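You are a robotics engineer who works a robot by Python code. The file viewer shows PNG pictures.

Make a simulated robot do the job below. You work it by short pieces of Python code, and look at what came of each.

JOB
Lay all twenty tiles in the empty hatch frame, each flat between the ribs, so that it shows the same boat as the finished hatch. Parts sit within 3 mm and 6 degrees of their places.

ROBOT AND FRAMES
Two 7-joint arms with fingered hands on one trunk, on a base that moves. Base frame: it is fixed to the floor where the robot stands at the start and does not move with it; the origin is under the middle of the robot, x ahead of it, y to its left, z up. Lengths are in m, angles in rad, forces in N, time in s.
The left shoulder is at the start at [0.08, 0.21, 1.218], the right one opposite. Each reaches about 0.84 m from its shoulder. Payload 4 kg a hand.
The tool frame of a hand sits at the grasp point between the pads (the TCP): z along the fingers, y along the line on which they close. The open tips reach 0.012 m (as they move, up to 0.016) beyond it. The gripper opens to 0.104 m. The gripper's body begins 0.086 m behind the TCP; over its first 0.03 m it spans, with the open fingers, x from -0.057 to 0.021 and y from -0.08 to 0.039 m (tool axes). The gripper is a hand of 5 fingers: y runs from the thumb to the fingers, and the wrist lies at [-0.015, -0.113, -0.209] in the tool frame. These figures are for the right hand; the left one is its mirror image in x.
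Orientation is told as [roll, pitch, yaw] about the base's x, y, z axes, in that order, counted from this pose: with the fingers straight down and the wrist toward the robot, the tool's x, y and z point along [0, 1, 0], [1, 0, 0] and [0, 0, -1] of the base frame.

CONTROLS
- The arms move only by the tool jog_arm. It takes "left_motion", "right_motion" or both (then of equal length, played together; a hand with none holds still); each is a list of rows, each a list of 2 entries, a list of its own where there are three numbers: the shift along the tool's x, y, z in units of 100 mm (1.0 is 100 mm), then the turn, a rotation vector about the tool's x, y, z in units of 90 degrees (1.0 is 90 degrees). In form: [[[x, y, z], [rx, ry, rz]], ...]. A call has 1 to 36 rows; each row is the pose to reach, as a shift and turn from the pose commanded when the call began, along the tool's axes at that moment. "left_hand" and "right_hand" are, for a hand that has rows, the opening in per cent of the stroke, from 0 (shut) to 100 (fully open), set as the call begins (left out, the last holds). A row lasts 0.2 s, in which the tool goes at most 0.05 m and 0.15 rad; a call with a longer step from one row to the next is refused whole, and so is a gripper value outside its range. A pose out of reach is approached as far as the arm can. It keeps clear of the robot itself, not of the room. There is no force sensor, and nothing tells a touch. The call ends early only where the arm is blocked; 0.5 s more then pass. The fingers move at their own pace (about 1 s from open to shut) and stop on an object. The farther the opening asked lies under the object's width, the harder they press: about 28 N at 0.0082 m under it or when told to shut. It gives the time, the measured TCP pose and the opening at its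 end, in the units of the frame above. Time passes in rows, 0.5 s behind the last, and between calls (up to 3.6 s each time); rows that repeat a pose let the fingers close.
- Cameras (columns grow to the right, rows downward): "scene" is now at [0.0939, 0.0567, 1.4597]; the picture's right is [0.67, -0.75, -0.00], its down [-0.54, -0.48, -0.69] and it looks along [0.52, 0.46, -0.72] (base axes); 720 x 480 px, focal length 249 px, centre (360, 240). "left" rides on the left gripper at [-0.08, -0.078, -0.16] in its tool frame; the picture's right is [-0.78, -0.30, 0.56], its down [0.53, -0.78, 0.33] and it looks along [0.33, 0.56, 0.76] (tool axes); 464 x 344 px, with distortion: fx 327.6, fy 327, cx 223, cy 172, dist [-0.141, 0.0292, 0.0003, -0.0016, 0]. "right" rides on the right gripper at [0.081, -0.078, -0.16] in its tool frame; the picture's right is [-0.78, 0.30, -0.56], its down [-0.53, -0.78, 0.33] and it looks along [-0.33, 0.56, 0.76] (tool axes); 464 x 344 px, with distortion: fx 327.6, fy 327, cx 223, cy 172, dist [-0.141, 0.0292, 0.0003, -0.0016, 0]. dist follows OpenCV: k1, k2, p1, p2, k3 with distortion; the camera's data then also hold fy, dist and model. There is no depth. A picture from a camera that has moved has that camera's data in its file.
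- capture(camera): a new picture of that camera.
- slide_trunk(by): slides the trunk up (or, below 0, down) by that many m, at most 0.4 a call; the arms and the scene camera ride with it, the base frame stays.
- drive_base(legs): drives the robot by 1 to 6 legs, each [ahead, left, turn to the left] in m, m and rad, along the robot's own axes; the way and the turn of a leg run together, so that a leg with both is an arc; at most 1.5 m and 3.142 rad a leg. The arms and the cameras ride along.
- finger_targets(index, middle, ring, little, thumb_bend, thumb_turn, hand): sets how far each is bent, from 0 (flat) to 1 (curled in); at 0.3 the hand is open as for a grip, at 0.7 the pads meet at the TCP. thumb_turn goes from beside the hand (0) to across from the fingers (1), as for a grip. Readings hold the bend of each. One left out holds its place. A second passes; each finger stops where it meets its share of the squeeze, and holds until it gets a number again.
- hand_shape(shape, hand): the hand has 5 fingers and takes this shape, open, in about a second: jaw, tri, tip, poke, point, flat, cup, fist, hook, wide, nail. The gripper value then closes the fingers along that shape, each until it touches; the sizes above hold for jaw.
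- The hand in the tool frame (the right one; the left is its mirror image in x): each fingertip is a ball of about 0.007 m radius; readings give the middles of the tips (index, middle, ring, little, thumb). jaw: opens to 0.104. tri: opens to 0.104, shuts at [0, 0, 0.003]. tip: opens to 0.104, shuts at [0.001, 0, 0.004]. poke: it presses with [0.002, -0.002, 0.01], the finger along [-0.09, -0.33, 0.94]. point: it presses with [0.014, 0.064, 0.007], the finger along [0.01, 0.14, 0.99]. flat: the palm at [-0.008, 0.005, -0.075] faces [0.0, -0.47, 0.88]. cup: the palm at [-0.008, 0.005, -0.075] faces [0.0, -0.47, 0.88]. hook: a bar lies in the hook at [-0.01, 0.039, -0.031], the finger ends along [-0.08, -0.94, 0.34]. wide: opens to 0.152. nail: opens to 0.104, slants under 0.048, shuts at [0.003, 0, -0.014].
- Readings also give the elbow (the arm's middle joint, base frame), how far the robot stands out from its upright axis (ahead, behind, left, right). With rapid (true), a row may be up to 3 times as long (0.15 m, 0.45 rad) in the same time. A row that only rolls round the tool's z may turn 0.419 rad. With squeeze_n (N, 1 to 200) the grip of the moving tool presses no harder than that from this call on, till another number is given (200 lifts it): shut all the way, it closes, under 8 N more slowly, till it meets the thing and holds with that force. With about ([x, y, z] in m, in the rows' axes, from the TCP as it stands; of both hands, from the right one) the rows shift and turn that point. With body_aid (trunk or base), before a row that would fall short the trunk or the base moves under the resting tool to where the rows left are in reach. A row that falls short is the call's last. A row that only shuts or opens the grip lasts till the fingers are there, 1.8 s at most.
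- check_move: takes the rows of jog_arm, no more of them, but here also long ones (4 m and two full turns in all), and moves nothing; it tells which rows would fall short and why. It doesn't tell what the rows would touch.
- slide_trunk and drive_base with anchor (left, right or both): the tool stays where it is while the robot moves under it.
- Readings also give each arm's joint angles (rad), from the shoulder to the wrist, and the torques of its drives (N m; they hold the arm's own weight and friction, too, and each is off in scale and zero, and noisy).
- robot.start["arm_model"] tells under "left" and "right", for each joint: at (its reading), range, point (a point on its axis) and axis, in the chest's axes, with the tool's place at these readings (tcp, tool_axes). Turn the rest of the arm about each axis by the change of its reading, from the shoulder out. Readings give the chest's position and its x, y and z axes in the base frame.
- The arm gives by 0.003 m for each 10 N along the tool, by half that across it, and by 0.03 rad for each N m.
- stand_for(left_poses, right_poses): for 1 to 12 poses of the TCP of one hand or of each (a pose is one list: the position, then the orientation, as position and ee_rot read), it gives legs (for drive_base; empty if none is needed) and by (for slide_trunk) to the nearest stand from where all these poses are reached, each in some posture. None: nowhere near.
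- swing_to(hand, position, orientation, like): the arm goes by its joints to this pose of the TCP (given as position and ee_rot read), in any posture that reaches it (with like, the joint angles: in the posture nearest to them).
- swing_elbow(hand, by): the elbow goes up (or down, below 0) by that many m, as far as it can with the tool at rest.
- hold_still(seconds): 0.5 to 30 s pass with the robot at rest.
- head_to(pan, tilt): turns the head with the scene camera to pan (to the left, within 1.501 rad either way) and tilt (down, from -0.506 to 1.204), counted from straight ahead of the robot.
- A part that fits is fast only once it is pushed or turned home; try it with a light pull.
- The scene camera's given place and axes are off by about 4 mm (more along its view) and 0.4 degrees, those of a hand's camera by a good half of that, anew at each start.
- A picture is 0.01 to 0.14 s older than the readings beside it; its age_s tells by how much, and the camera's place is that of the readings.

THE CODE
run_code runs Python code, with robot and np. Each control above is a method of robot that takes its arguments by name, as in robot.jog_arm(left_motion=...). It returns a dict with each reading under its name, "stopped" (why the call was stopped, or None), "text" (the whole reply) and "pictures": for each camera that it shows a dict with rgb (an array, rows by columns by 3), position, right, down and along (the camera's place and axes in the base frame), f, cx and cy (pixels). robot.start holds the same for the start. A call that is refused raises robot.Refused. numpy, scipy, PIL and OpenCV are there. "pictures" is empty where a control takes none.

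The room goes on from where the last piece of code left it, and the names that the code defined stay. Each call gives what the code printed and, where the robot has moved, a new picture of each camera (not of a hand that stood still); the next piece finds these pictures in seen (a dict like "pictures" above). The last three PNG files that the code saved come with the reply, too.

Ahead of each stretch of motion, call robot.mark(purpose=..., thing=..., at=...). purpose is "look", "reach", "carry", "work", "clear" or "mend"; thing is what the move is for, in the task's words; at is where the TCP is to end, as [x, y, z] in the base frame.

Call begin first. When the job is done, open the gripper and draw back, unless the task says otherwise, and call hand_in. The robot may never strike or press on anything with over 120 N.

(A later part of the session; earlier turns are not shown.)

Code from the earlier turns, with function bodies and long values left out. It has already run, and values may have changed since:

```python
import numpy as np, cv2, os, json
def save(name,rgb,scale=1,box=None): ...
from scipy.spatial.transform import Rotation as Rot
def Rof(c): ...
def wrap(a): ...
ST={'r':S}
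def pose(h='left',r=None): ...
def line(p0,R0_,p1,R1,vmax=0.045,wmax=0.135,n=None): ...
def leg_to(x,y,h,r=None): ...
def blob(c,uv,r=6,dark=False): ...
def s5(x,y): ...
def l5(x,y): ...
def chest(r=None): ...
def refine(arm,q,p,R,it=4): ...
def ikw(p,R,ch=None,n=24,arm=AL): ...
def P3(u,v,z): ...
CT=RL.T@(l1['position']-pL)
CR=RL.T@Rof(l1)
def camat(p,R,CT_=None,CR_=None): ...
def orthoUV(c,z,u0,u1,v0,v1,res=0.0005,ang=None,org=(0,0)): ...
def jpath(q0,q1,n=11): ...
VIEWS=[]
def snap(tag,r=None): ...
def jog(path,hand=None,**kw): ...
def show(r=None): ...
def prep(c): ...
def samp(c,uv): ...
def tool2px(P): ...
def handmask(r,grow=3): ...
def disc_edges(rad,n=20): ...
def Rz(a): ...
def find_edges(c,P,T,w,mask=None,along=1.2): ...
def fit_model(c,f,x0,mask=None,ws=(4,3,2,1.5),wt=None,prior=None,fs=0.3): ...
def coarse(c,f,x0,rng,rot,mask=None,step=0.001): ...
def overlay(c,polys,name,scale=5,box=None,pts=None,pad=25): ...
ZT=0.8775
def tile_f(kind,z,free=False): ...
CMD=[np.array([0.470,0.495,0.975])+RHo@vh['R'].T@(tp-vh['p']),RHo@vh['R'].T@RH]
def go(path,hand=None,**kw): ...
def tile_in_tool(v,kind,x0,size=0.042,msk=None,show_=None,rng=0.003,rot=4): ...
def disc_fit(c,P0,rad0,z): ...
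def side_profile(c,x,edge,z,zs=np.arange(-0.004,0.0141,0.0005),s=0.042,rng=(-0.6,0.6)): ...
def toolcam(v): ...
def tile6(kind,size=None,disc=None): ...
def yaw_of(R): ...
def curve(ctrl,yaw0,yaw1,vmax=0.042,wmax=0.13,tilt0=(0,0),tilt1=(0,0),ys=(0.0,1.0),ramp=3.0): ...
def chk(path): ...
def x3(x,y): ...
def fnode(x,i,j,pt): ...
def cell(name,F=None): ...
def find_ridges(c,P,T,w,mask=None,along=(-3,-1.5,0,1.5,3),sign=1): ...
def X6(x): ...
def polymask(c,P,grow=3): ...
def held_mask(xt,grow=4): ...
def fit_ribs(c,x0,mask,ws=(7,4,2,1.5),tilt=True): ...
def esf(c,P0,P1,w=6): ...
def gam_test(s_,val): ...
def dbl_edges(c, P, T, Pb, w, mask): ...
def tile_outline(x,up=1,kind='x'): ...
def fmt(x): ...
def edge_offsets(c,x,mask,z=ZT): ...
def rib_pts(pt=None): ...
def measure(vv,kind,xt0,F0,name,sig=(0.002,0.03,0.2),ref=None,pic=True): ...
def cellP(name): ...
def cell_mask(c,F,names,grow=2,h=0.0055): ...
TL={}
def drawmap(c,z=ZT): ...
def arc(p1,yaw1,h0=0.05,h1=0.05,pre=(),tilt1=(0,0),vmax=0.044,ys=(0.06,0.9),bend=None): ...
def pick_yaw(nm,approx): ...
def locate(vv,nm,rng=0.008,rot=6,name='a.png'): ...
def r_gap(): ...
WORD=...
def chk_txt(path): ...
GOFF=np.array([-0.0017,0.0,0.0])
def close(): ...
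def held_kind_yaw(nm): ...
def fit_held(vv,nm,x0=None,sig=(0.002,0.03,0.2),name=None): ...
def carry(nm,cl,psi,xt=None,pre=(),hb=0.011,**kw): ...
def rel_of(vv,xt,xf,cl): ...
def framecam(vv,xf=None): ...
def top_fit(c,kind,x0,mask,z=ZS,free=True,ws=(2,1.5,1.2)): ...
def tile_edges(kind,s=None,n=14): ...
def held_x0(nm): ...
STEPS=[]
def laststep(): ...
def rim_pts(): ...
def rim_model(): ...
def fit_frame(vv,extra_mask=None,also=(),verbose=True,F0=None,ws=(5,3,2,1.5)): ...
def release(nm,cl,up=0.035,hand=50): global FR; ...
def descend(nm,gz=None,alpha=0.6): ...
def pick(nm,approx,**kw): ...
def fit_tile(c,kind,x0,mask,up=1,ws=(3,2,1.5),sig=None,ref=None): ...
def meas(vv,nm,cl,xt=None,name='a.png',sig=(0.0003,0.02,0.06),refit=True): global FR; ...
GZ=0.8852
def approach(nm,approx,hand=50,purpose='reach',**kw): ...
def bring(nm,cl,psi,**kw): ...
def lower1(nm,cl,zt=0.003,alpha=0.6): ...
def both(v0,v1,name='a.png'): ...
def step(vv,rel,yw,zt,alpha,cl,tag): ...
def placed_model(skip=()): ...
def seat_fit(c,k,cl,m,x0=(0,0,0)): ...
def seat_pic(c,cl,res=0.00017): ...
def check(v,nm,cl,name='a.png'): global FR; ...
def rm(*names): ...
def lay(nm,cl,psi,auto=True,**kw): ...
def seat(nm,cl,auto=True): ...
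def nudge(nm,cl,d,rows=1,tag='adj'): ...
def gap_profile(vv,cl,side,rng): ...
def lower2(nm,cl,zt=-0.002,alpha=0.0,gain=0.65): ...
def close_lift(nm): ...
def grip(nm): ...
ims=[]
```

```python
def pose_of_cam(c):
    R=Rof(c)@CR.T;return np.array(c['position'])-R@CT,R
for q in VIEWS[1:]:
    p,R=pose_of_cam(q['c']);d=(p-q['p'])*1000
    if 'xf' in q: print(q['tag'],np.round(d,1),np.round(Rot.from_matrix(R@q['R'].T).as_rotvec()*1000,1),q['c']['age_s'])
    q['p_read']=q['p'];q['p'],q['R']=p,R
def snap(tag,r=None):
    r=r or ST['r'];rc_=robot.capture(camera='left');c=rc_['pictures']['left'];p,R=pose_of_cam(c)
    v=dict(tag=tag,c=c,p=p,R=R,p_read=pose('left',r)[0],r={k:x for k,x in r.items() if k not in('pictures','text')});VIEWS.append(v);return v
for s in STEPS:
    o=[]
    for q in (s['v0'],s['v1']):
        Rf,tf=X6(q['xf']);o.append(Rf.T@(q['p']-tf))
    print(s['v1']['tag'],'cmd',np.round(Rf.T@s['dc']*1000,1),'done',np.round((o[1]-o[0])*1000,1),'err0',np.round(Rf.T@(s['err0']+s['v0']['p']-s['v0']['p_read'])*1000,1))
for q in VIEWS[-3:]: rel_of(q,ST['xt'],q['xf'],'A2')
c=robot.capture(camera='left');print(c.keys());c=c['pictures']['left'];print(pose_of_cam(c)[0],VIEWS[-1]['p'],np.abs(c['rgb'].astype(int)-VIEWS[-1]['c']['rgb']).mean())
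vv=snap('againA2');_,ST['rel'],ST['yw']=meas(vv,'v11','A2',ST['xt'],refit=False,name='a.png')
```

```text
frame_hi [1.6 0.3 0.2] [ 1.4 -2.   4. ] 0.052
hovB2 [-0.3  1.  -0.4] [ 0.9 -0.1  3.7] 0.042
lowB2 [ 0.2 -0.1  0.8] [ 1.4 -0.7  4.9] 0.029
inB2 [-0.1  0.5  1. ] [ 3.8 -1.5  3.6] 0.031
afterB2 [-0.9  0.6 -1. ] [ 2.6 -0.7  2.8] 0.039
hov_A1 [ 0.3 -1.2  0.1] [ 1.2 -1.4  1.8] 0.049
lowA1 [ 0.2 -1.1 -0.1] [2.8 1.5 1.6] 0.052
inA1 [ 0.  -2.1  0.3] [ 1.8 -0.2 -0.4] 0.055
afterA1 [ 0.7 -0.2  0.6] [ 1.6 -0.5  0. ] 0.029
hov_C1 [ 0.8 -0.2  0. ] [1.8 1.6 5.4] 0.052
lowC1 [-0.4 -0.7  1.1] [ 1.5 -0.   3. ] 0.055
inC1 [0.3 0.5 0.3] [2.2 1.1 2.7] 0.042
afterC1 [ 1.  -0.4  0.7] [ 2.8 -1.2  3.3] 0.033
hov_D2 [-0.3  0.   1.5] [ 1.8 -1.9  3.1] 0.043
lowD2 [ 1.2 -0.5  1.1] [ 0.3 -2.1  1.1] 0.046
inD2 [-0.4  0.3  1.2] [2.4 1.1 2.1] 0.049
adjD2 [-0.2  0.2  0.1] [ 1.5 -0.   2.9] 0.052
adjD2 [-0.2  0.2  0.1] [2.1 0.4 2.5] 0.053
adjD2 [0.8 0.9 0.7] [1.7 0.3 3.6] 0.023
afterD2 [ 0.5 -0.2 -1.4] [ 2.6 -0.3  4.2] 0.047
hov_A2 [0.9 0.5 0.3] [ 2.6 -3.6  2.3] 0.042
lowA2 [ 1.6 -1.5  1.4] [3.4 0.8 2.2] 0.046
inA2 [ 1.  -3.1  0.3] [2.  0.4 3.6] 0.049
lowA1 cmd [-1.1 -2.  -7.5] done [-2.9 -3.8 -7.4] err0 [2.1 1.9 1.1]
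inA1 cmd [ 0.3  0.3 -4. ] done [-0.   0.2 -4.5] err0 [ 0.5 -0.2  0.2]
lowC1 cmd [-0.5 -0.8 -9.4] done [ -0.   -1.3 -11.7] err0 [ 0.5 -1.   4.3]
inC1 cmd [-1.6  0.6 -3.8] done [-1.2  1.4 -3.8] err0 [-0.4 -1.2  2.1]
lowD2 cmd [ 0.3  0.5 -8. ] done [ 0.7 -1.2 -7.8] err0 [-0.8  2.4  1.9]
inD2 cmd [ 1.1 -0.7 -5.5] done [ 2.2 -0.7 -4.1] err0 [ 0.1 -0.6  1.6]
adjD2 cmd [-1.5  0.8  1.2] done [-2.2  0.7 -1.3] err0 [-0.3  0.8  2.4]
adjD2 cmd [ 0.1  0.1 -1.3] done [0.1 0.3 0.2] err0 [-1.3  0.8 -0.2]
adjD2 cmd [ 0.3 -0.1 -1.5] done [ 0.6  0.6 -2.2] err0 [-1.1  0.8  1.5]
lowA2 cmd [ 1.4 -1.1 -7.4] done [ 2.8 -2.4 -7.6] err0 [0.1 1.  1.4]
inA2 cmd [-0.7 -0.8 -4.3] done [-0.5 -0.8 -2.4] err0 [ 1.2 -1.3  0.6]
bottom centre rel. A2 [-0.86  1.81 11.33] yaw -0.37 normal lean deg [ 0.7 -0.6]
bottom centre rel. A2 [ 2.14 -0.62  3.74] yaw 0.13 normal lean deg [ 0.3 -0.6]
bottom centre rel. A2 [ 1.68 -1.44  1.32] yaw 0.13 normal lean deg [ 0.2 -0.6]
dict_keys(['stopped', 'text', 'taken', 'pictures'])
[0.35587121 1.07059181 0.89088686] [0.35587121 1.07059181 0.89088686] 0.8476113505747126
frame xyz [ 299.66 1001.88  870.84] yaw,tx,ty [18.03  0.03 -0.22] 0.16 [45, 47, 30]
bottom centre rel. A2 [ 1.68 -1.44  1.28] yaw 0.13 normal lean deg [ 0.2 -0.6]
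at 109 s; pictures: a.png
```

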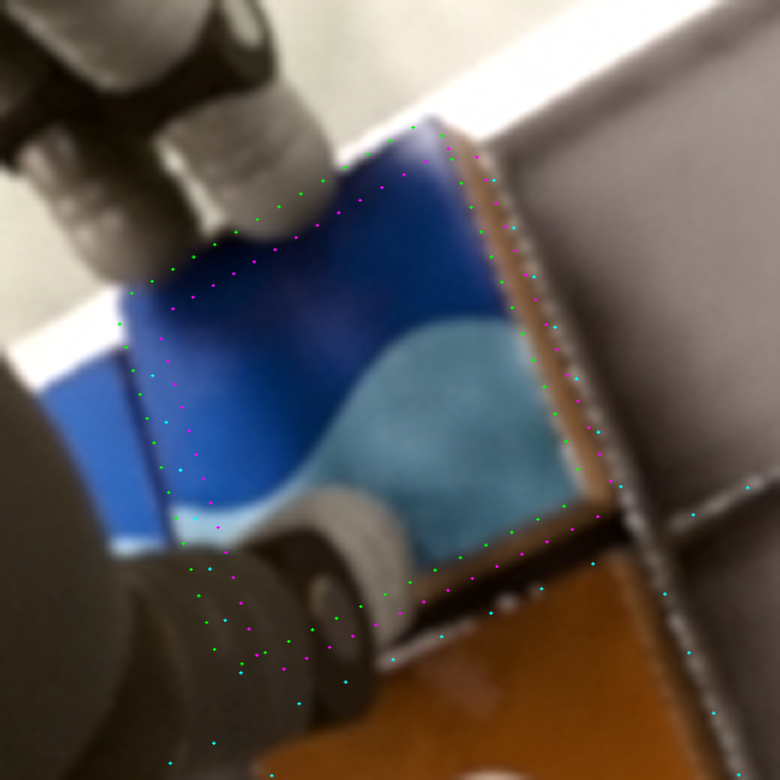

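```python
def held_x0(nm): return np.array([-0.002,-0.003,0.02,0.0113,0.007,0.015])
vh=[q for q in VIEWS if q['tag']=='lift_v11'][-1]
ST['xt'],it=fit_held(vh,'v11',sig=(0.0003,0.02,0.06))
rel,yw=rel_of(VIEWS[-1],ST['xt'],VIEWS[-1]['xf'],'A2')
v=nudge('v11','A2',[-rel[0],-rel[1],0.0005],rows=2)
```

```text
held xyz [-3.29 -3.85 11.31] yaw,tx,ty [1.11 0.05 1.01] 0.16 50 [0.05, -0.11, -0.0, -0.06, None, None, 'size', np.float64(42.47)]
bottom centre rel. A2 [ 2.04 -1.28  0.47] yaw 0.61 normal lean deg [ 0.1 -1.2]
t 110.2 err mm [-0.3 -0.2  1.2] mrad [ 1. -4. -0.] gap 0.028 q [ 1.26  0.71  0.86  1.18  0.11 -1.49 -1.29]
frame xyz [ 298.13 1003.13  870.36] yaw,tx,ty [ 1.808e+01 -1.000e-02 -2.300e-01] 0.15 [47, 49, 28]
bottom centre rel. A2 [-0.08  0.15 -0.08] yaw 0.61 normal lean deg [ 0.1 -1.1]
step cmd [-2.   1.3  0.5] done [-2.1  1.5 -0.6] err before [ 1.1 -1.5  2.6]
at 110 s; pictures: scene, a.png
```

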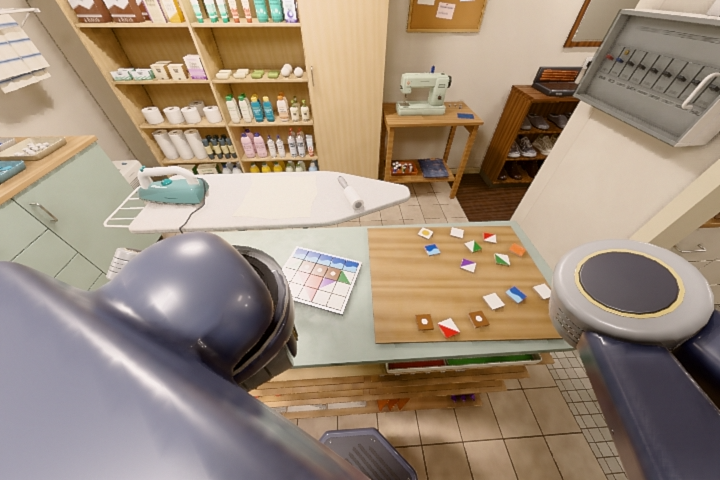

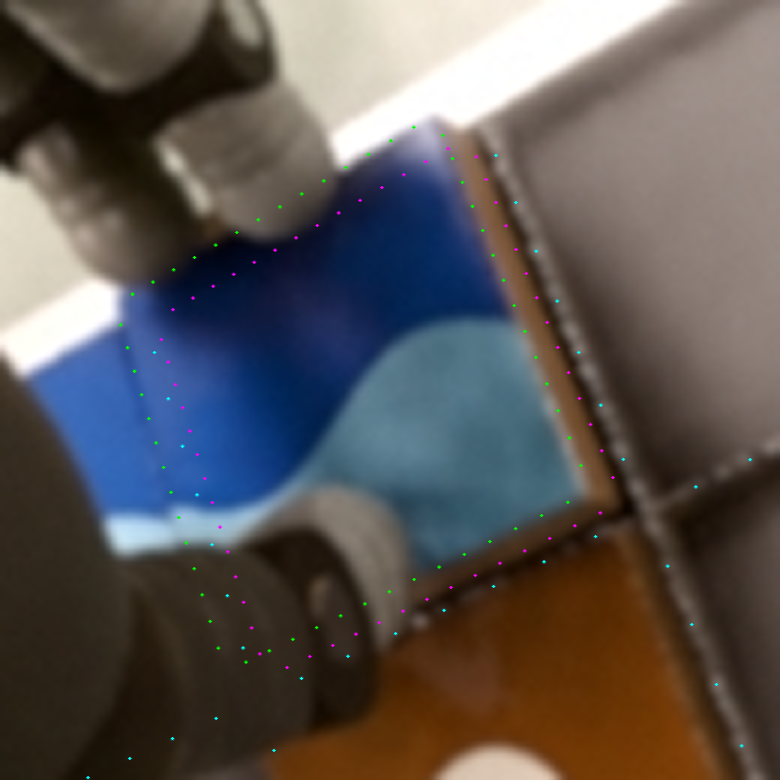

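```python
v=nudge('v11','A2',[0,0,-0.0019],rows=2)
if np.abs(ST['rel'][:2]).max()<0.0012 and ST['rel'][2]<-0.001: release('v11','A2')
```

```text
t 110.9 err mm [ 0.4 -1.4  1. ] mrad [ 3. -3. -0.] gap 0.028 q [ 1.26  0.7   0.86  1.18  0.11 -1.49 -1.3 ]
frame xyz [ 298.66 1003.03  870.28] yaw,tx,ty [18.    0.02 -0.22] 0.18 [47, 48, 28]
bottom centre rel. A2 [-0.41 -0.5  -2.21] yaw 0.58 normal lean deg [ 0.1 -1.2]
step cmd [ 0.  -0.  -1.9] done [-0.3 -0.7 -2.1] err before [-0.1  0.4  1.1]
t 112.8 err mm [-0.7 -1.1 -1.7] mrad [ 3. -3. -0.] gap 0.0518 q [ 1.25  0.75  0.87  1.25  0.07 -1.57 -1.27]
frame xyz [ 299.58 1001.83  870.09] yaw,tx,ty [17.96 -0.02 -0.15] 0.16 [49, 59, 31]
A2 lies at [-0.04 -0.65] mm 1.1 deg; rms 0.27 [-0.11, 0.2, -0.19, 0.15, None, None]
at 113 s; pictures: scene, left, a.png
```

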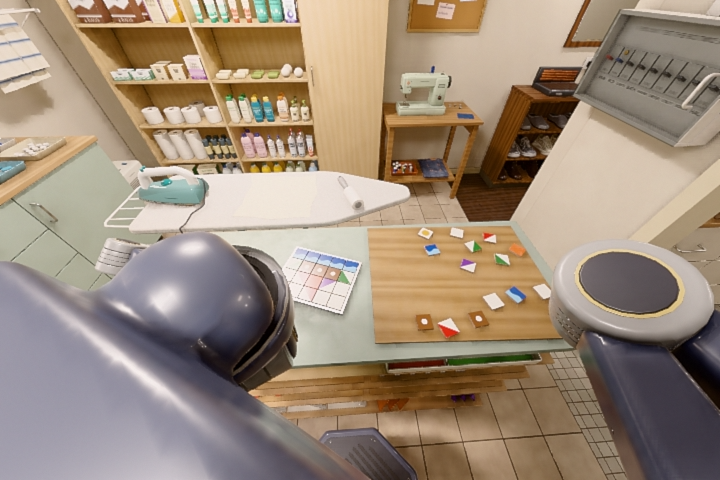

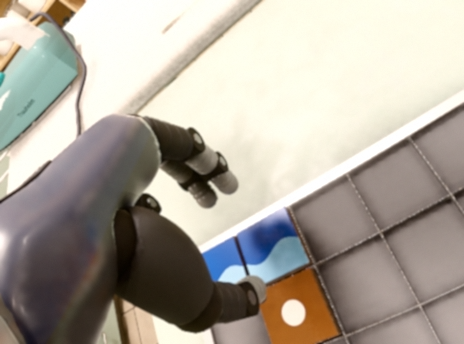

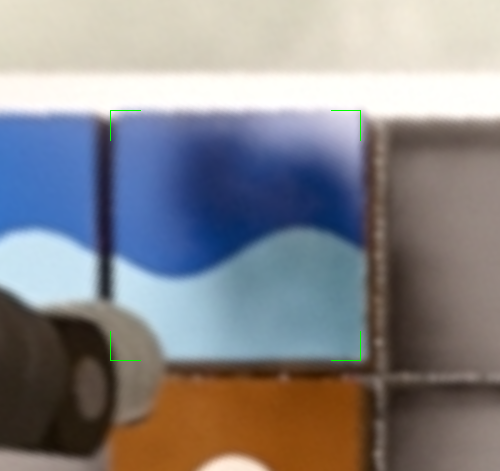

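```python
ST['stand']=0
for q in VIEWS: q['stand']=0
_snap=snap
def snap(tag,r=None):
    v=_snap(tag,r);v['stand']=ST['stand'];return v
def true_tcp(vv):
    same=[q for q in VIEWS if 'xf' in q and q['stand']==vv['stand'] and abs(wrap(yaw_of(q['R'])-yaw_of(vv['R'])))<0.4 and q['tag']!='frame_hi']
    if len(same)<4 or 'xf' not in vv: return 0.5*(vv['p']+vv['p_read'])
    Rf,tf=X6(vv['xf']);loc=Rf.T@(vv['p']-tf)
    return np.mean([X6(q['xf'])[0]@loc+X6(q['xf'])[1] for q in same],0)
def step(vv,rel,yw,zt,alpha,cl,tag):
    Rf,tf=X6(vv['xf']);d=Rf@(np.array([0,0,zt])-rel);err=true_tcp(vv)-CMD[0]
    tg=CMD[0]+d+alpha*err;Rg=Rz(-yw)@CMD[1] if abs(yw)>0.007 else CMD[1].copy();dz=CMD[0][2]-tg[2];c0=CMD[0].copy()
    if dz>0.0068: fr=(0.65,0.2,0)
    elif np.linalg.norm(d[:2])>0.0009 and dz>0.002: fr=(0.95,0.55,0)
    else: fr=(0.6,0)
    go([(tg+[0,0,dz*q],Rg) for q in fr]);v=snap(tag+cl);STEPS.append(dict(v0=vv,v1=v,dc=tg-c0,err0=err,cl=cl));return v
def lower2(nm,cl,zt=-0.0021,alpha=0.0,gain=0.9):
    rel=ST['rel']*[gain,gain,1]
    v=step(VIEWS[-1],rel,ST['yw'],zt,alpha,cl,'in');_,ST['rel'],ST['yw']=meas(v,nm,cl,ST['xt'],refit=False,name='a.png');laststep();return v
def descend(nm,gz=None,alpha=0.6):
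    gz=GZ if gz is None else gz
    t=TL[nm];vv=VIEWS[-1];p,R=vv['p'],vv['R'];x=t['seen'];y0=yaw_of(R);dy=float(wrap(4*(x[2]-y0)))/4;pm=0.5*(p+vv['p_read'])
    Rg=Rz(dy)@CMD[1];d=np.r_[x[:2],gz]-(Rz(dy)@R@GOFF)*[1,1,0]-np.r_[p[:2],pm[2]];tg=CMD[0]+d+alpha*(pm-CMD[0])
    hz=CMD[0][2]-tg[2]
    r=go([(tg+[0,0,hz*0.62],Rg),(tg+[0,0,hz*0.2],Rg),(tg,Rg)]);v=snap('pre_'+nm)
    x,inf=fit_tile(v['c'],t['kind'],[x[0],x[1],x[2],ZT,0,0],handmask(r,1),up=1,ws=(3,1.5,1.2),sig=(1e-5,1e-4,1e-4))
    loc=v['R'].T@(x[[0,1,3]]-v['p']);loc[2]+=0.5*(v['p_read'][2]-v['p'][2]);print('tile in tool',np.round(loc*1000,1),'dyaw',round(np.degrees(float(wrap(4*(x[2]-yaw_of(v['R']))))/4),1),inf['rms'])
    t['k']=int(round(float(wrap(x[2]-yaw_of(v['R'])))/(np.pi/2)))%4;t['loc']=loc;t['inf2']=inf
    return loc
def bring(nm,cl,psi,**kw):
    kw.setdefault('h0',0.04);kw.setdefault('h1',0.07);x1=ST['xt'].copy()
    v=carry(nm,cl,psi,x1,**kw)
    if v is None: return None
    if r_gap()<0.024: print('tile lost');return None
    x2,it=fit_held(v,nm,x1,sig=(0.0003,0.02,0.06));d=x2-x1
    ST['agree']=np.abs(d[:2]).max()<0.0006 and abs(d[2])<0.02
    ST['xt']=0.5*(x1+x2) if ST['agree'] else x2;ST['it']=it
    _,ST['rel'],ST['yw']=meas(v,nm,cl,ST['xt'],name='b.png',refit=False);return v
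def lay(nm,cl,psi,auto=True,**kw):
    v0=bring(nm,cl,psi,**kw)
    if not(v0 and ST['agree'] and ST['it']['rms']<0.45 and np.abs(ST['rel'][:2]).max()<0.007 and ST['finf']['rms']<0.35): print('look first');return False
    return seat(nm,cl,auto)
def seat(nm,cl,auto=True):
    v0=VIEWS[-1];v1=lower1(nm,cl)
    if np.abs(ST['rel'][:2]).max()>0.0028 or ST['finf']['rms']>0.35: both(v0,v1,'b.png');print('look first');return False
    v2=lower2(nm,cl);both(v0,v2,'b.png');rm('a.png')
    if not auto or np.abs(ST['rel'][:2]).max()>0.0012 or ST['rel'][2]>-0.0009 or abs(ST['yw'])>0.025: print('look before letting go');return False
    release(nm,cl);return True
if pick('p19',0): lay('p19','B3',0)
```

```text
t 117.6 err mm [ 2.5 -3.5  0.9] mrad [-1. -0. -4.] gap 0.0518 q [-0.31  0.2  -0.24  1.74 -0.59 -1.74  1.18]
p19 at [0.4377 0.4015] shift mm [ 1.  -0.3] deg 0.1 rms 0.35 88 [-0.08, 0.02, -0.14, 0.11, None, 0.12, 'size', np.float64(42.22)]
t 118.5 err mm [ 0.4 -0.4  1.3] mrad [ 2. -0.  3.] gap 0.0518 q [-0.31  0.17 -0.24  1.71 -0.59 -1.68  1.22]
tile in tool [-2.2 -0.9  8.6] dyaw -0.1 0.3
t 119.8 err mm [ 0.4 -1.9  2.8] mrad [ 1. -3.  3.] gap 0.0306 q [-0.31  0.17 -0.24  1.71 -0.59 -1.68  1.21]
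t 121.1 err mm [-0.6  1.2 -0.7] mrad [ 0. -1.  3.] gap 0.0298 q [-0.31  0.19 -0.24  1.76 -0.59 -1.73  1.18]
gap 0.0306 -> 0.0298 [[-0.0085, 0.0198, 0.0043], [0.0092, 0.0217, 0.0042], [0.001, -0.0217, 0.0017]]
held xyz [-1.22 -2.86 11.25] yaw,tx,ty [1.69 0.78 1.13] 0.39 67 [0.49, 0.14, -0.04, -0.23, None, 0.1, 'size', np.float64(42.3)]
t 125.2 err mm [-0.7  2.4  1.2] mrad [4. 1. 1.] gap 0.0298 q [ 1.06  0.59  1.06  1.49  0.12 -1.64 -1.32]
held xyz [-1.27 -2.98 11.2 ] yaw,tx,ty [ 2.91 -0.03  0.78] 0.28 68 [-0.2, 0.14, 0.07, -0.1, None, 0.01, 'size', np.float64(42.37)]
frame xyz [ 299.12 1002.41  870.73] yaw,tx,ty [17.98 -0.1  -0.3 ] 0.17 [92, 71, 9]
bottom centre rel. B3 [ 0.16  1.62 11.55] yaw -0.86 normal lean deg [ 0.1 -1.1]
look first
at 125 s; pictures: scene, left, a.png, b.png
```

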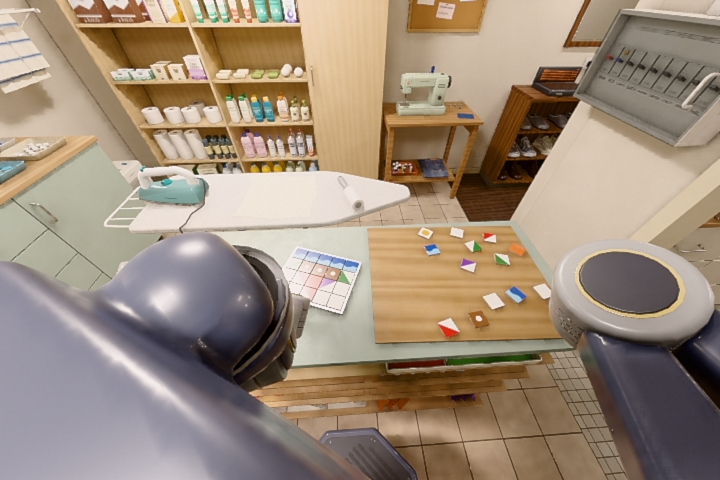

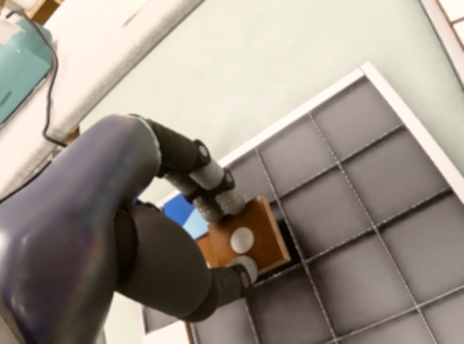

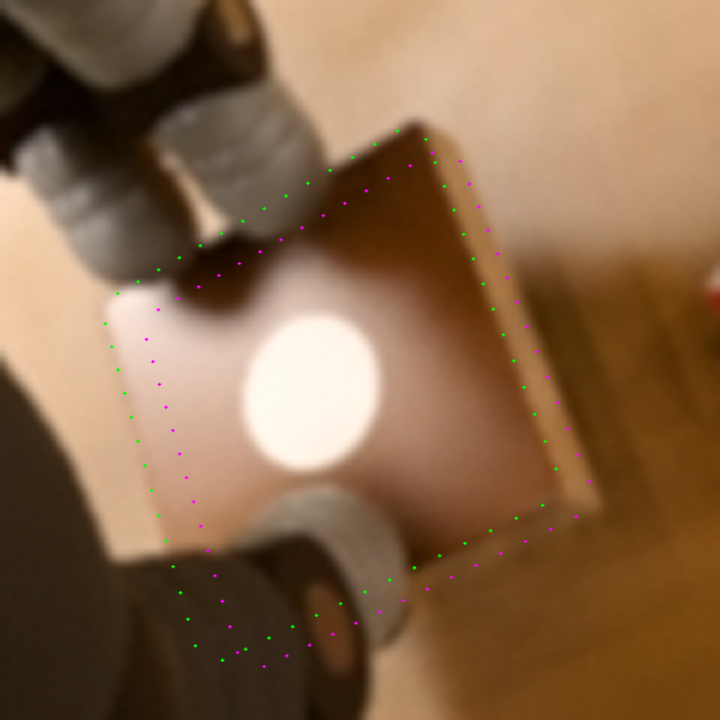

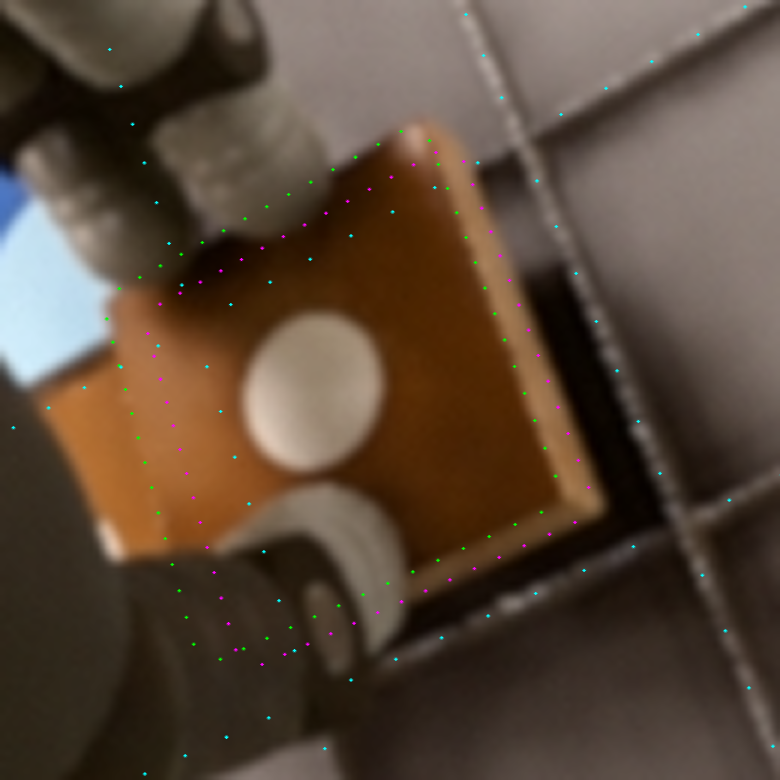

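```python
seat('p19','B3')
```

```text
t 126.7 err mm [0.5 1.3 0.4] mrad [0. 4. 2.] gap 0.0298 q [ 1.04  0.57  1.07  1.49  0.13 -1.61 -1.31]
frame xyz [ 298.58 1002.33  870.56] yaw,tx,ty [17.93 -0.11 -0.26] 0.18 [81, 71, 10]
bottom centre rel. B3 [ 0.63 -0.48  3.49] yaw -0.07 normal lean deg [ 0.4 -1.1]
step cmd [-0.2 -0.1 -7.7] done [ 0.5 -2.  -8.1] err before [-0.1  2.6  1.5]
t 127.3 err mm [ 0.4  0.9 -0.9] mrad [0. 4. 2.] gap 0.0298 q [ 1.04  0.56  1.08  1.48  0.14 -1.59 -1.32]
frame xyz [ 300.18 1002.18  870.86] yaw,tx,ty [17.93 -0.08 -0.3 ] 0.19 [77, 70, 14]
bottom centre rel. B3 [ 0.1  -0.39 -3.15] yaw -0.07 normal lean deg [ 0.4 -1. ]
step cmd [-0.6  0.4 -5.6] done [-0.5  0.1 -6.6] err before [0.6 0.6 1.1]
t 129.3 err mm [1.9 0.1 0.2] mrad [0. 4. 2.] gap 0.0516 q [ 1.04  0.62  1.06  1.55  0.09 -1.69 -1.29]
frame xyz [ 298.31 1002.64  870.53] yaw,tx,ty [17.98 -0.11 -0.24] 0.16 [79, 72, 27]
B3 lies at [ 0.05 -0.52] mm -0.18 deg; rms 0.32 [-0.06, 0.27, 0.36, -0.3, None, 0.0]
at 129 s; pictures: scene, left, b.png, a.png
```

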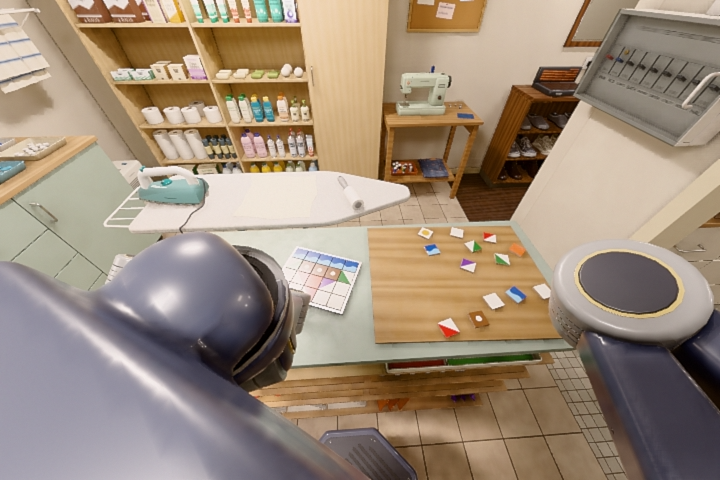

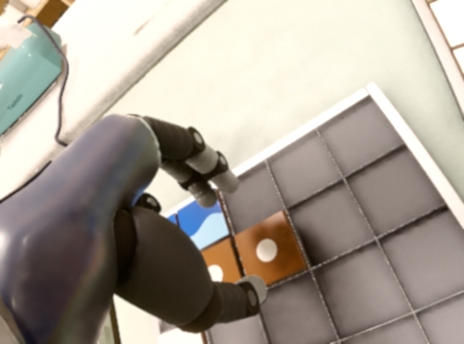

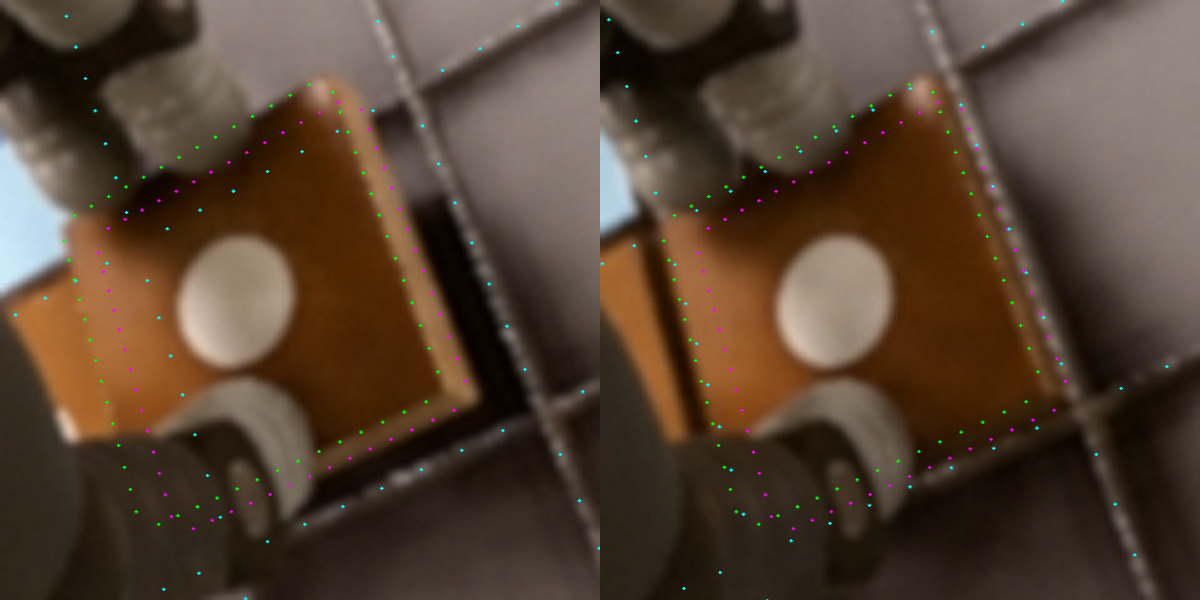

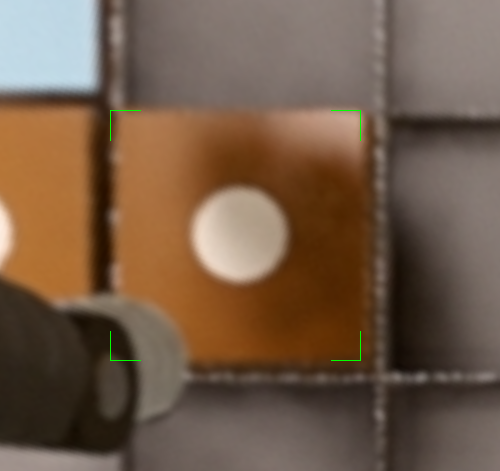

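```python
if pick('r18',-72): lay('r18','C2',90)
```

```text
t 133.9 err mm [-0.7  0.5  0.6] mrad [ 4. -0.  1.] gap 0.0516 q [-0.42  0.18  0.18  1.77  0.12 -1.32 -0.24]
r18 at [0.4411 0.3381] shift mm [1.9 2.5] deg -0.1 rms 0.33 77 [0.05, 0.04, 0.05, 0.0, -0.65, None, 'size', np.float64(42.68)]
t 135.0 err mm [-1.   0.1 -0.6] mrad [ 3.  1. -0.] gap 0.0516 q [-0.41  0.15  0.18  1.72  0.13 -1.24 -0.26]
tile in tool [-1.6 -0.1  7.1] dyaw 0.2 0.25
t 136.5 err mm [-0.2  0.5  2.3] mrad [ 1. -0. -0.] gap 0.0343 q [-0.41  0.15  0.18  1.72  0.13 -1.25 -0.26]
t 138.2 err mm [ 0.9 -0.1  0.9] mrad [3. 1. 2.] gap 0.0311 q [-0.41  0.18  0.18  1.76  0.13 -1.32 -0.26]
gap 0.0343 -> 0.0311 [[-0.009, 0.0201, 0.0028], [0.0076, 0.0228, 0.0039], [-0.0007, -0.0216, 0.0017]]
held xyz [-1.26 -1.74 11.25] yaw,tx,ty [0.89 0.86 0.78] 0.27 57 [0.12, 0.15, -0.2, -0.65, 0.11, None, 'size', np.float64(42.43)]
t 143.7 err mm [-0.3  1.   1.1] mrad [-2.  7.  1.] gap 0.031 q [ 0.74  0.46  1.05  1.63 -0.69 -1.26  0.45]
held xyz [-1.57 -1.72 11.26] yaw,tx,ty [ 2.02  0.61 -1.06] 0.33 52 [0.04, 0.09, -1.15, -0.64, -0.01, None, 'size', np.float64(42.37)]
frame xyz [ 301.29 1003.5   871.58] yaw,tx,ty [17.91  0.32  0.17] 0.3 [16, 43, 154]
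bottom centre rel. C2 [-1.24  0.47 11.96] yaw -0.26 normal lean deg [0.2 1. ]
t 145.1 err mm [-0.5 -0.1  1.2] mrad [ 2.  6. -0.] gap 0.031 q [ 0.73  0.44  1.06  1.61 -0.68 -1.24  0.47]
frame xyz [ 301.08 1002.52  871.03] yaw,tx,ty [17.97  0.17  0.22] 0.32 [13, 38, 148]
bottom centre rel. C2 [0.17 0.37 3.52] yaw -0.32 normal lean deg [0.2 0.8]
step cmd [ 1.8 -0.  -7.9] done [ 1.4 -0.2 -8.4] err before [0.9 0.7 1.7]
t 145.8 err mm [ 1.1 -0.5  0.3] mrad [ 1.  6. -0.] gap 0.031 q [ 0.73  0.43  1.06  1.6  -0.68 -1.22  0.48]
frame xyz [ 301.84 1002.49  870.67] yaw,tx,ty [17.89  0.16  0.18] 0.33 [9, 38, 149]
bottom centre rel. C2 [-0.53  0.47 -2.29] yaw -0.33 normal lean deg [0.1 0.8]
step cmd [-0.2 -0.3 -5.6] done [-0.7  0.1 -5.8] err before [ 0.2 -0.3  1.2]
t 147.8 err mm [-0.6 -0.9  2.1] mrad [ 2.  6. -0.] gap 0.0519 q [ 0.75  0.49  1.03  1.67 -0.7  -1.31  0.41]
frame xyz [ 299.79 1002.93  871.14] yaw,tx,ty [17.95  0.22  0.19] 0.29 [11, 48, 155]
C2 lies at [0.39 0.41] mm -0.07 deg; rms 0.29 [0.06, 0.04, 0.25, 0.19, -0.32, None]
at 148 s; pictures: scene, left, b.png, a.png
```

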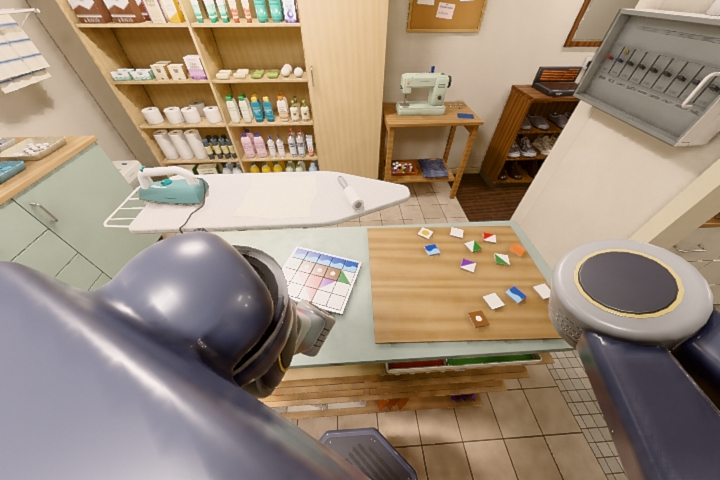

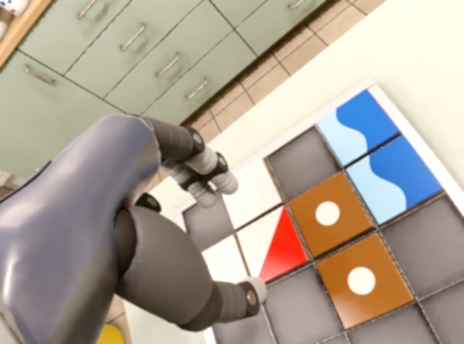

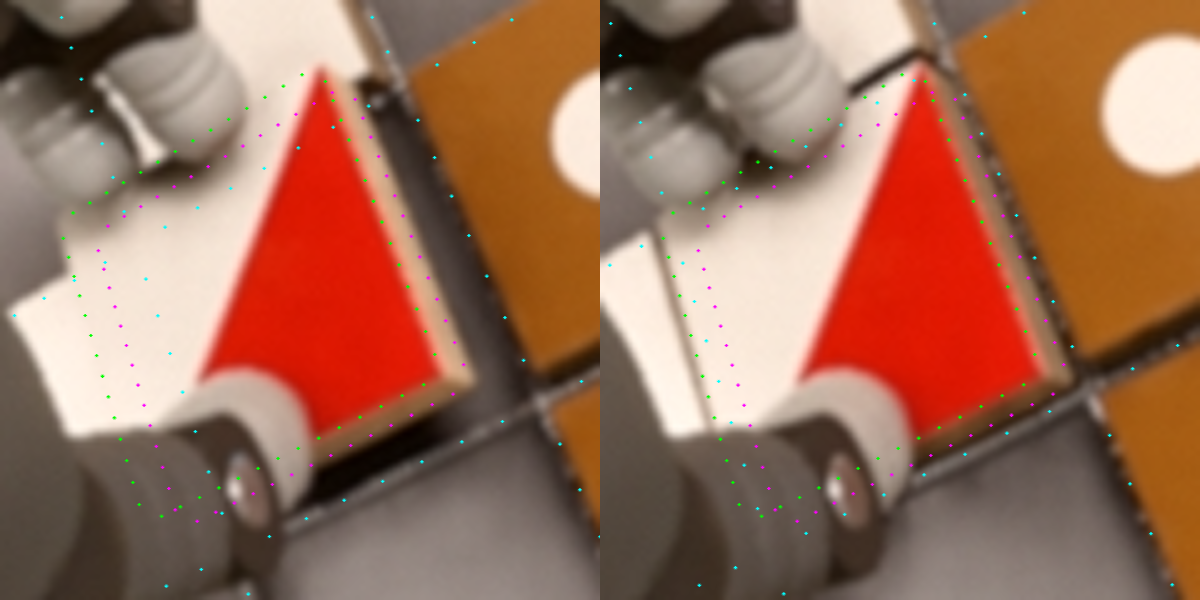

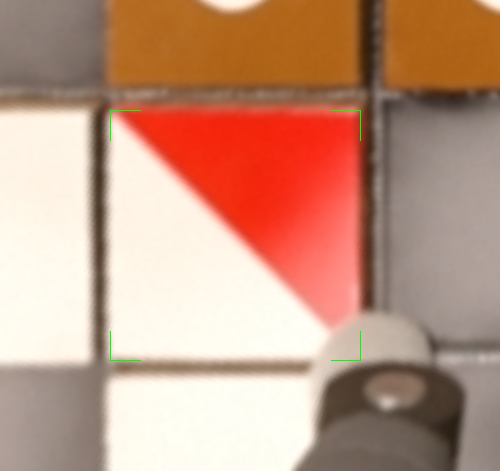

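```python
def bring(nm,cl,psi,**kw):
    kw.setdefault('h0',0.04);kw.setdefault('h1',0.07);x1=ST['xt'].copy()
    v=carry(nm,cl,psi,x1,**kw)
    if v is None: return None
    return at_cell(v,nm,cl,x1)
def at_cell(v,nm,cl,x1):
    if r_gap()<0.024: print('tile lost');return None
    x2,it=fit_held(v,nm,x1,sig=(0.0003,0.02,0.06));d=x2-x1
    ST['agree']=np.abs(d[:2]).max()<0.0007 and abs(d[2])<0.027
    ST['xt']=0.4*x1+0.6*x2 if ST['agree'] else x2;ST['it']=it
    _,ST['rel'],ST['yw']=meas(v,nm,cl,ST['xt'],name='b.png',refit=False);return v
def lay(nm,cl,psi,auto=True,**kw):
    v0=bring(nm,cl,psi,**kw)
    if not(v0 and ST['agree'] and ST['it']['rms']<0.45 and np.abs(ST['rel'][:2]).max()<0.007 and ST['finf']['rms']<0.42): print('look first');return False
    return seat(nm,cl,auto)
def seat(nm,cl,auto=True):
    v0=VIEWS[-1];v1=lower1(nm,cl)
    if np.abs(ST['rel'][:2]).max()>0.0028 or ST['finf']['rms']>0.42: both(v0,v1,'b.png');print('look first');return False
    v2=lower2(nm,cl);both(v0,v2,'b.png');rm('a.png')
    if not auto or np.abs(ST['rel'][:2]).max()>0.0012 or ST['rel'][2]>-0.0009 or abs(ST['yw'])>0.025: print('look before letting go');return False
    release(nm,cl);return True
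if pick('p17',-82): lay('p17','B4',0)
```

```text
t 154.1 err mm [ 1.4 -0.1  0.1] mrad [6. 4. 1.] gap 0.0519 q [-0.43  0.5   0.21  1.37  0.16 -1.27 -0.43]
p17 at [0.4943 0.2609] shift mm [0.4 2.1] deg -0.1 rms 0.2 92 [-0.15, -0.02, -0.07, 0.01, None, 0.12, 'size', np.float64(42.28)]
t 155.2 err mm [ 0.3 -0.1 -0.5] mrad [ 2.  2. -1.] gap 0.0519 q [-0.42  0.46  0.21  1.34  0.18 -1.21 -0.45]
tile in tool [-1.5  0.2  7.1] dyaw -0.2 0.24
t 156.7 err mm [ 1.4 -0.7  1.2] mrad [ 1.  2. -1.] gap 0.0347 q [-0.42  0.47  0.21  1.34  0.18 -1.21 -0.45]
t 158.3 err mm [1.1 0.5 0.3] mrad [ 2.  2. -1.] gap 0.0289 q [-0.42  0.49  0.2   1.38  0.17 -1.27 -0.44]
gap 0.0347 -> 0.0289 [[-0.0084, 0.0208, 0.0039], [0.0088, 0.0228, 0.0043], [-0.0002, -0.0215, 0.0036]]
held xyz [-0.67 -1.55 11.23] yaw,tx,ty [ 0.74 -0.01  0.49] 0.2 66 [0.0, 0.06, -0.29, -0.04, None, -0.07, 'size', np.float64(42.48)]
t 163.3 err mm [-0.3 -0.3  3.2] mrad [-0.  4. -3.] gap 0.0287 q [ 0.86  0.47  1.13  1.66  0.19 -1.66 -1.23]
held xyz [-0.55 -1.61 11.21] yaw,tx,ty [ 1.12 -0.09  0.52] 0.3 67 [-0.09, 0.34, 0.01, 0.02, None, -0.04, 'size', np.float64(42.41)]
frame xyz [ 299.38 1001.4   871.37] yaw,tx,ty [18.04 -0.08 -0.19] 0.16 [51, 78, 11]
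bottom centre rel. B4 [-0.04 -0.67 14.38] yaw -0.23 normal lean deg [ 0.3 -0.8]
t 164.1 err mm [ 1.  -1.9  1.7] mrad [-0.  4. -3.] gap 0.0287 q [ 0.85  0.45  1.14  1.64  0.2  -1.62 -1.24]
frame xyz [ 298.7  1001.6   871.12] yaw,tx,ty [17.92 -0.02 -0.22] 0.14 [40, 73, 16]
bottom centre rel. B4 [ 0.85 -1.71  3.21] yaw -0.25 normal lean deg [ 0.3 -0.7]
step cmd [-0.5  0.1 -9.4] done [  0.9  -1.  -11.2] err before [-0.8 -0.9  3.3]
t 165.0 err mm [ 0.6 -0.1  3.2] mrad [-0.  3. -2.] gap 0.0287 q [ 0.86  0.45  1.14  1.62  0.21 -1.61 -1.25]
frame xyz [ 299.68 1002.88  871.45] yaw,tx,ty [17.99 -0.02 -0.26] 0.2 [39, 74, 16]
bottom centre rel. B4 [ 0.39  0.8  -1.32] yaw -0.24 normal lean deg [ 0.3 -0.7]
step cmd [-0.8  1.5 -5.3] done [-0.5  2.5 -4.5] err before [ 0.5 -2.   1.6]
t 167.1 err mm [ 0.4 -0.4  0.3] mrad [ 1.  3. -2.] gap 0.0521 q [ 0.88  0.51  1.12  1.68  0.16 -1.71 -1.23]
frame xyz [ 300.28 1002.02  870.34] yaw,tx,ty [17.95 -0.21 -0.28] 0.16 [44, 85, 22]
B4 lies at [ 0.33 -0.07] mm 0.18 deg; rms 0.27 [-0.15, 0.12, 0.06, 0.02, None, -0.04]
at 167 s; pictures: scene, left, b.png, a.png
```

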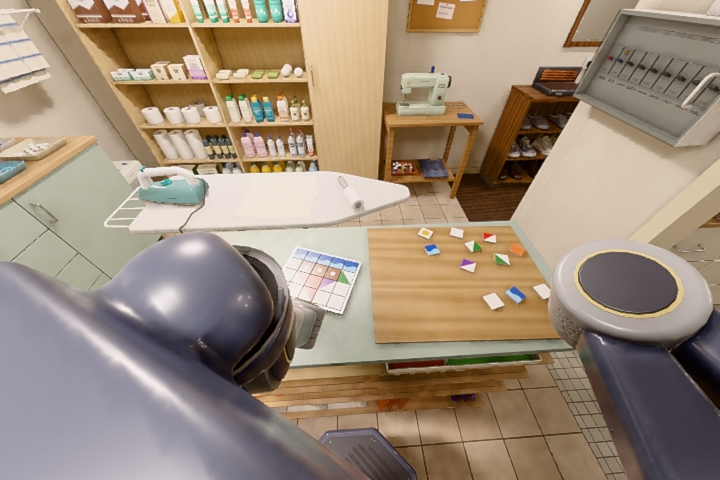

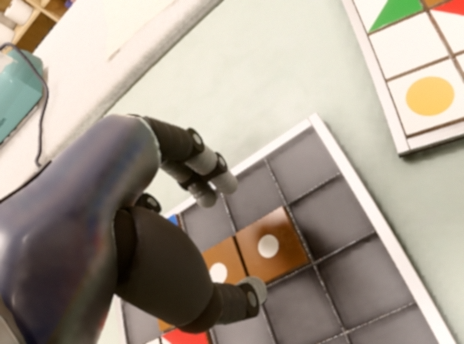

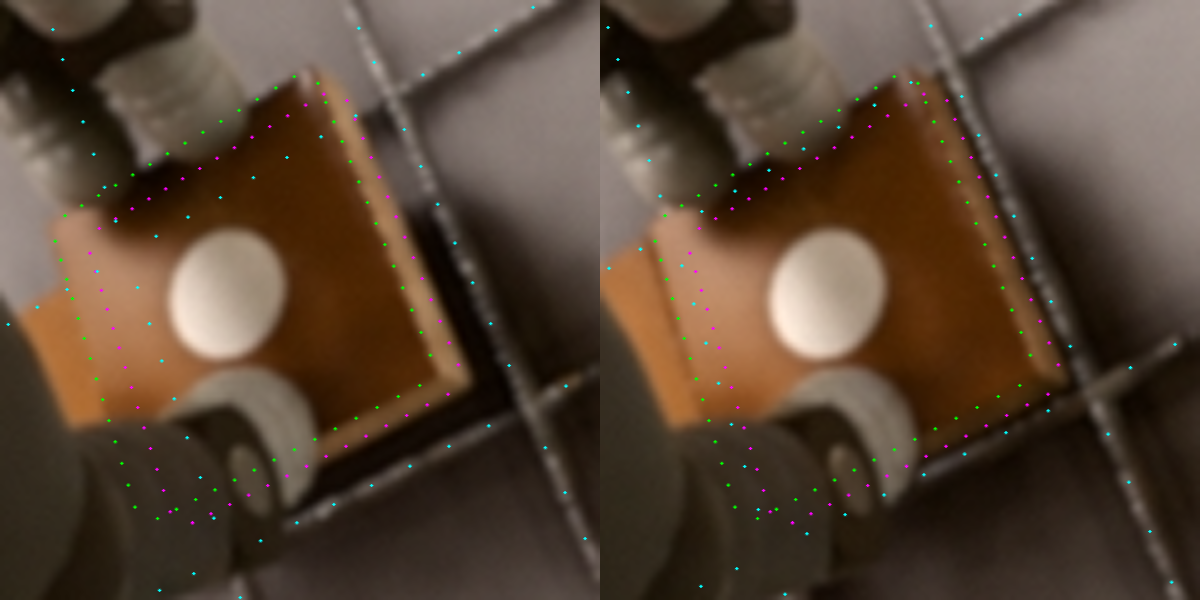

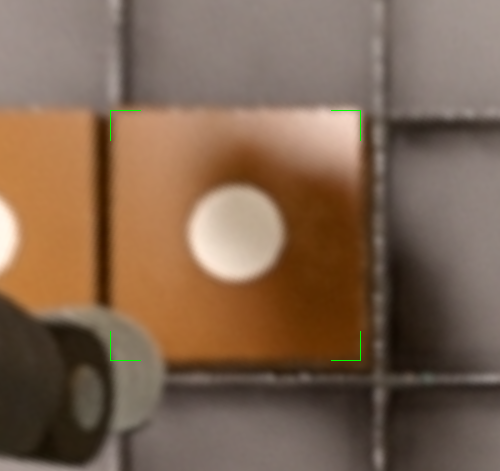

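```python
if pick('w15',-74): lay('w15','D4',0)
```

```text
t 172.6 err mm [-0.2  1.5  0.1] mrad [ 3. -2. -1.] gap 0.0522 q [-0.46  0.75  0.35  1.   -0.   -1.11 -0.39]
w15 at [0.5675 0.2186] shift mm [1.9 1. ] deg -0.2 rms 0.1 69 [-0.02, -0.07, 0.02, 0.05, None, None, 'size', np.float64(43.18)]
t 173.6 err mm [-0.3 -0.7 -1.4] mrad [ 3. -2.  5.] gap 0.0522 q [-0.45  0.74  0.35  0.94  0.   -1.04 -0.4 ]
tile in tool [-1.2 -0.6  7.1] dyaw -0.4 0.11
t 174.9 err mm [-0.7  0.2  1.4] mrad [ 3. -2.  5.] gap 0.0363 q [-0.45  0.74  0.35  0.95  0.   -1.04 -0.4 ]
t 176.5 err mm [ 0.2 -0.6  0.1] mrad [ 3. -2.  5.] gap 0.0318 q [-0.45  0.75  0.34  0.99 -0.   -1.1  -0.39]
gap 0.0363 -> 0.0318 [[-0.0084, 0.0184, 0.0033], [0.0095, 0.0221, 0.003], [0.0008, -0.022, 0.0017]]
held xyz [-0.13 -2.63 11.21] yaw,tx,ty [1.94 0.16 0.96] 0.2 48 [0.0, -0.12, -0.46, 0.03, None, None, 'size', np.float64(43.1)]
t 181.6 err mm [ 1.6 -0.   0.1] mrad [ 5.  6. -2.] gap 0.0317 q [-0.06 -0.87  1.37  1.8   1.16 -1.   -0.55]
held xyz [-0.53 -2.56 11.21] yaw,tx,ty [1.72 0.4  2.53] 0.22 48 [0.09, -0.12, -0.4, 0.02, None, None, 'size', np.float64(43.06)]
frame xyz [ 298.7  1001.95  871.64] yaw,tx,ty [18.09 -0.02 -0.19] 0.16 [44, 125, 35]
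bottom centre rel. D4 [ 2.73 -1.19 10.53] yaw 0.05 normal lean deg [ 0.7 -2.2]
t 182.7 err mm [ 0.9 -0.3  0.7] mrad [ 5.  6. -2.] gap 0.0303 q [-0.05 -0.86  1.36  1.79  1.16 -0.99 -0.58]
frame xyz [ 297.9  1002.05  870.69] yaw,tx,ty [18.04  0.05 -0.06] 0.16 [39, 124, 34]
bottom centre rel. D4 [-0.02 -0.42  3.64] yaw 0.04 normal lean deg [ 0.7 -2.2]
step cmd [-1.7  0.9 -7.5] done [-2.7  0.8 -6.9] err before [ 1.7 -0.4 -0. ]
t 184.4 err mm [-0.2 -0.3 -0.8] mrad [ 3.  5. -2.] gap 0.0004 q [-0.05 -0.85  1.35  1.77  1.16 -0.98 -0.59]
frame xyz [ 299.33 1003.54  871.25] yaw,tx,ty [18.08  0.04 -0.2 ] 0.15 [39, 123, 31]
bottom centre rel. D4 [ 0.39 -0.57 -3.01] yaw 0.04 normal lean deg [ 0.7 -2.2]
step cmd [ 0.   0.4 -5.7] done [ 0.4 -0.1 -6.6] err before [ 0.6 -0.6  0.6]
t 186.7 err mm [1.8 0.1 0.6] mrad [ 5.  6. -2.] gap 0.0517 q [-0.08 -0.9   1.42  1.84  1.19 -1.05 -0.52]
frame xyz [ 300.13 1002.51  871.06] yaw,tx,ty [18.08 -0.09 -0.25] 0.19 [47, 120, 41]
D4 lies at [ 0.13 -0.32] mm 0.92 deg; rms 0.09 [-0.03, 0.09, -0.01, 0.04, None, None]
at 187 s; pictures: scene, left, b.png, a.png
```

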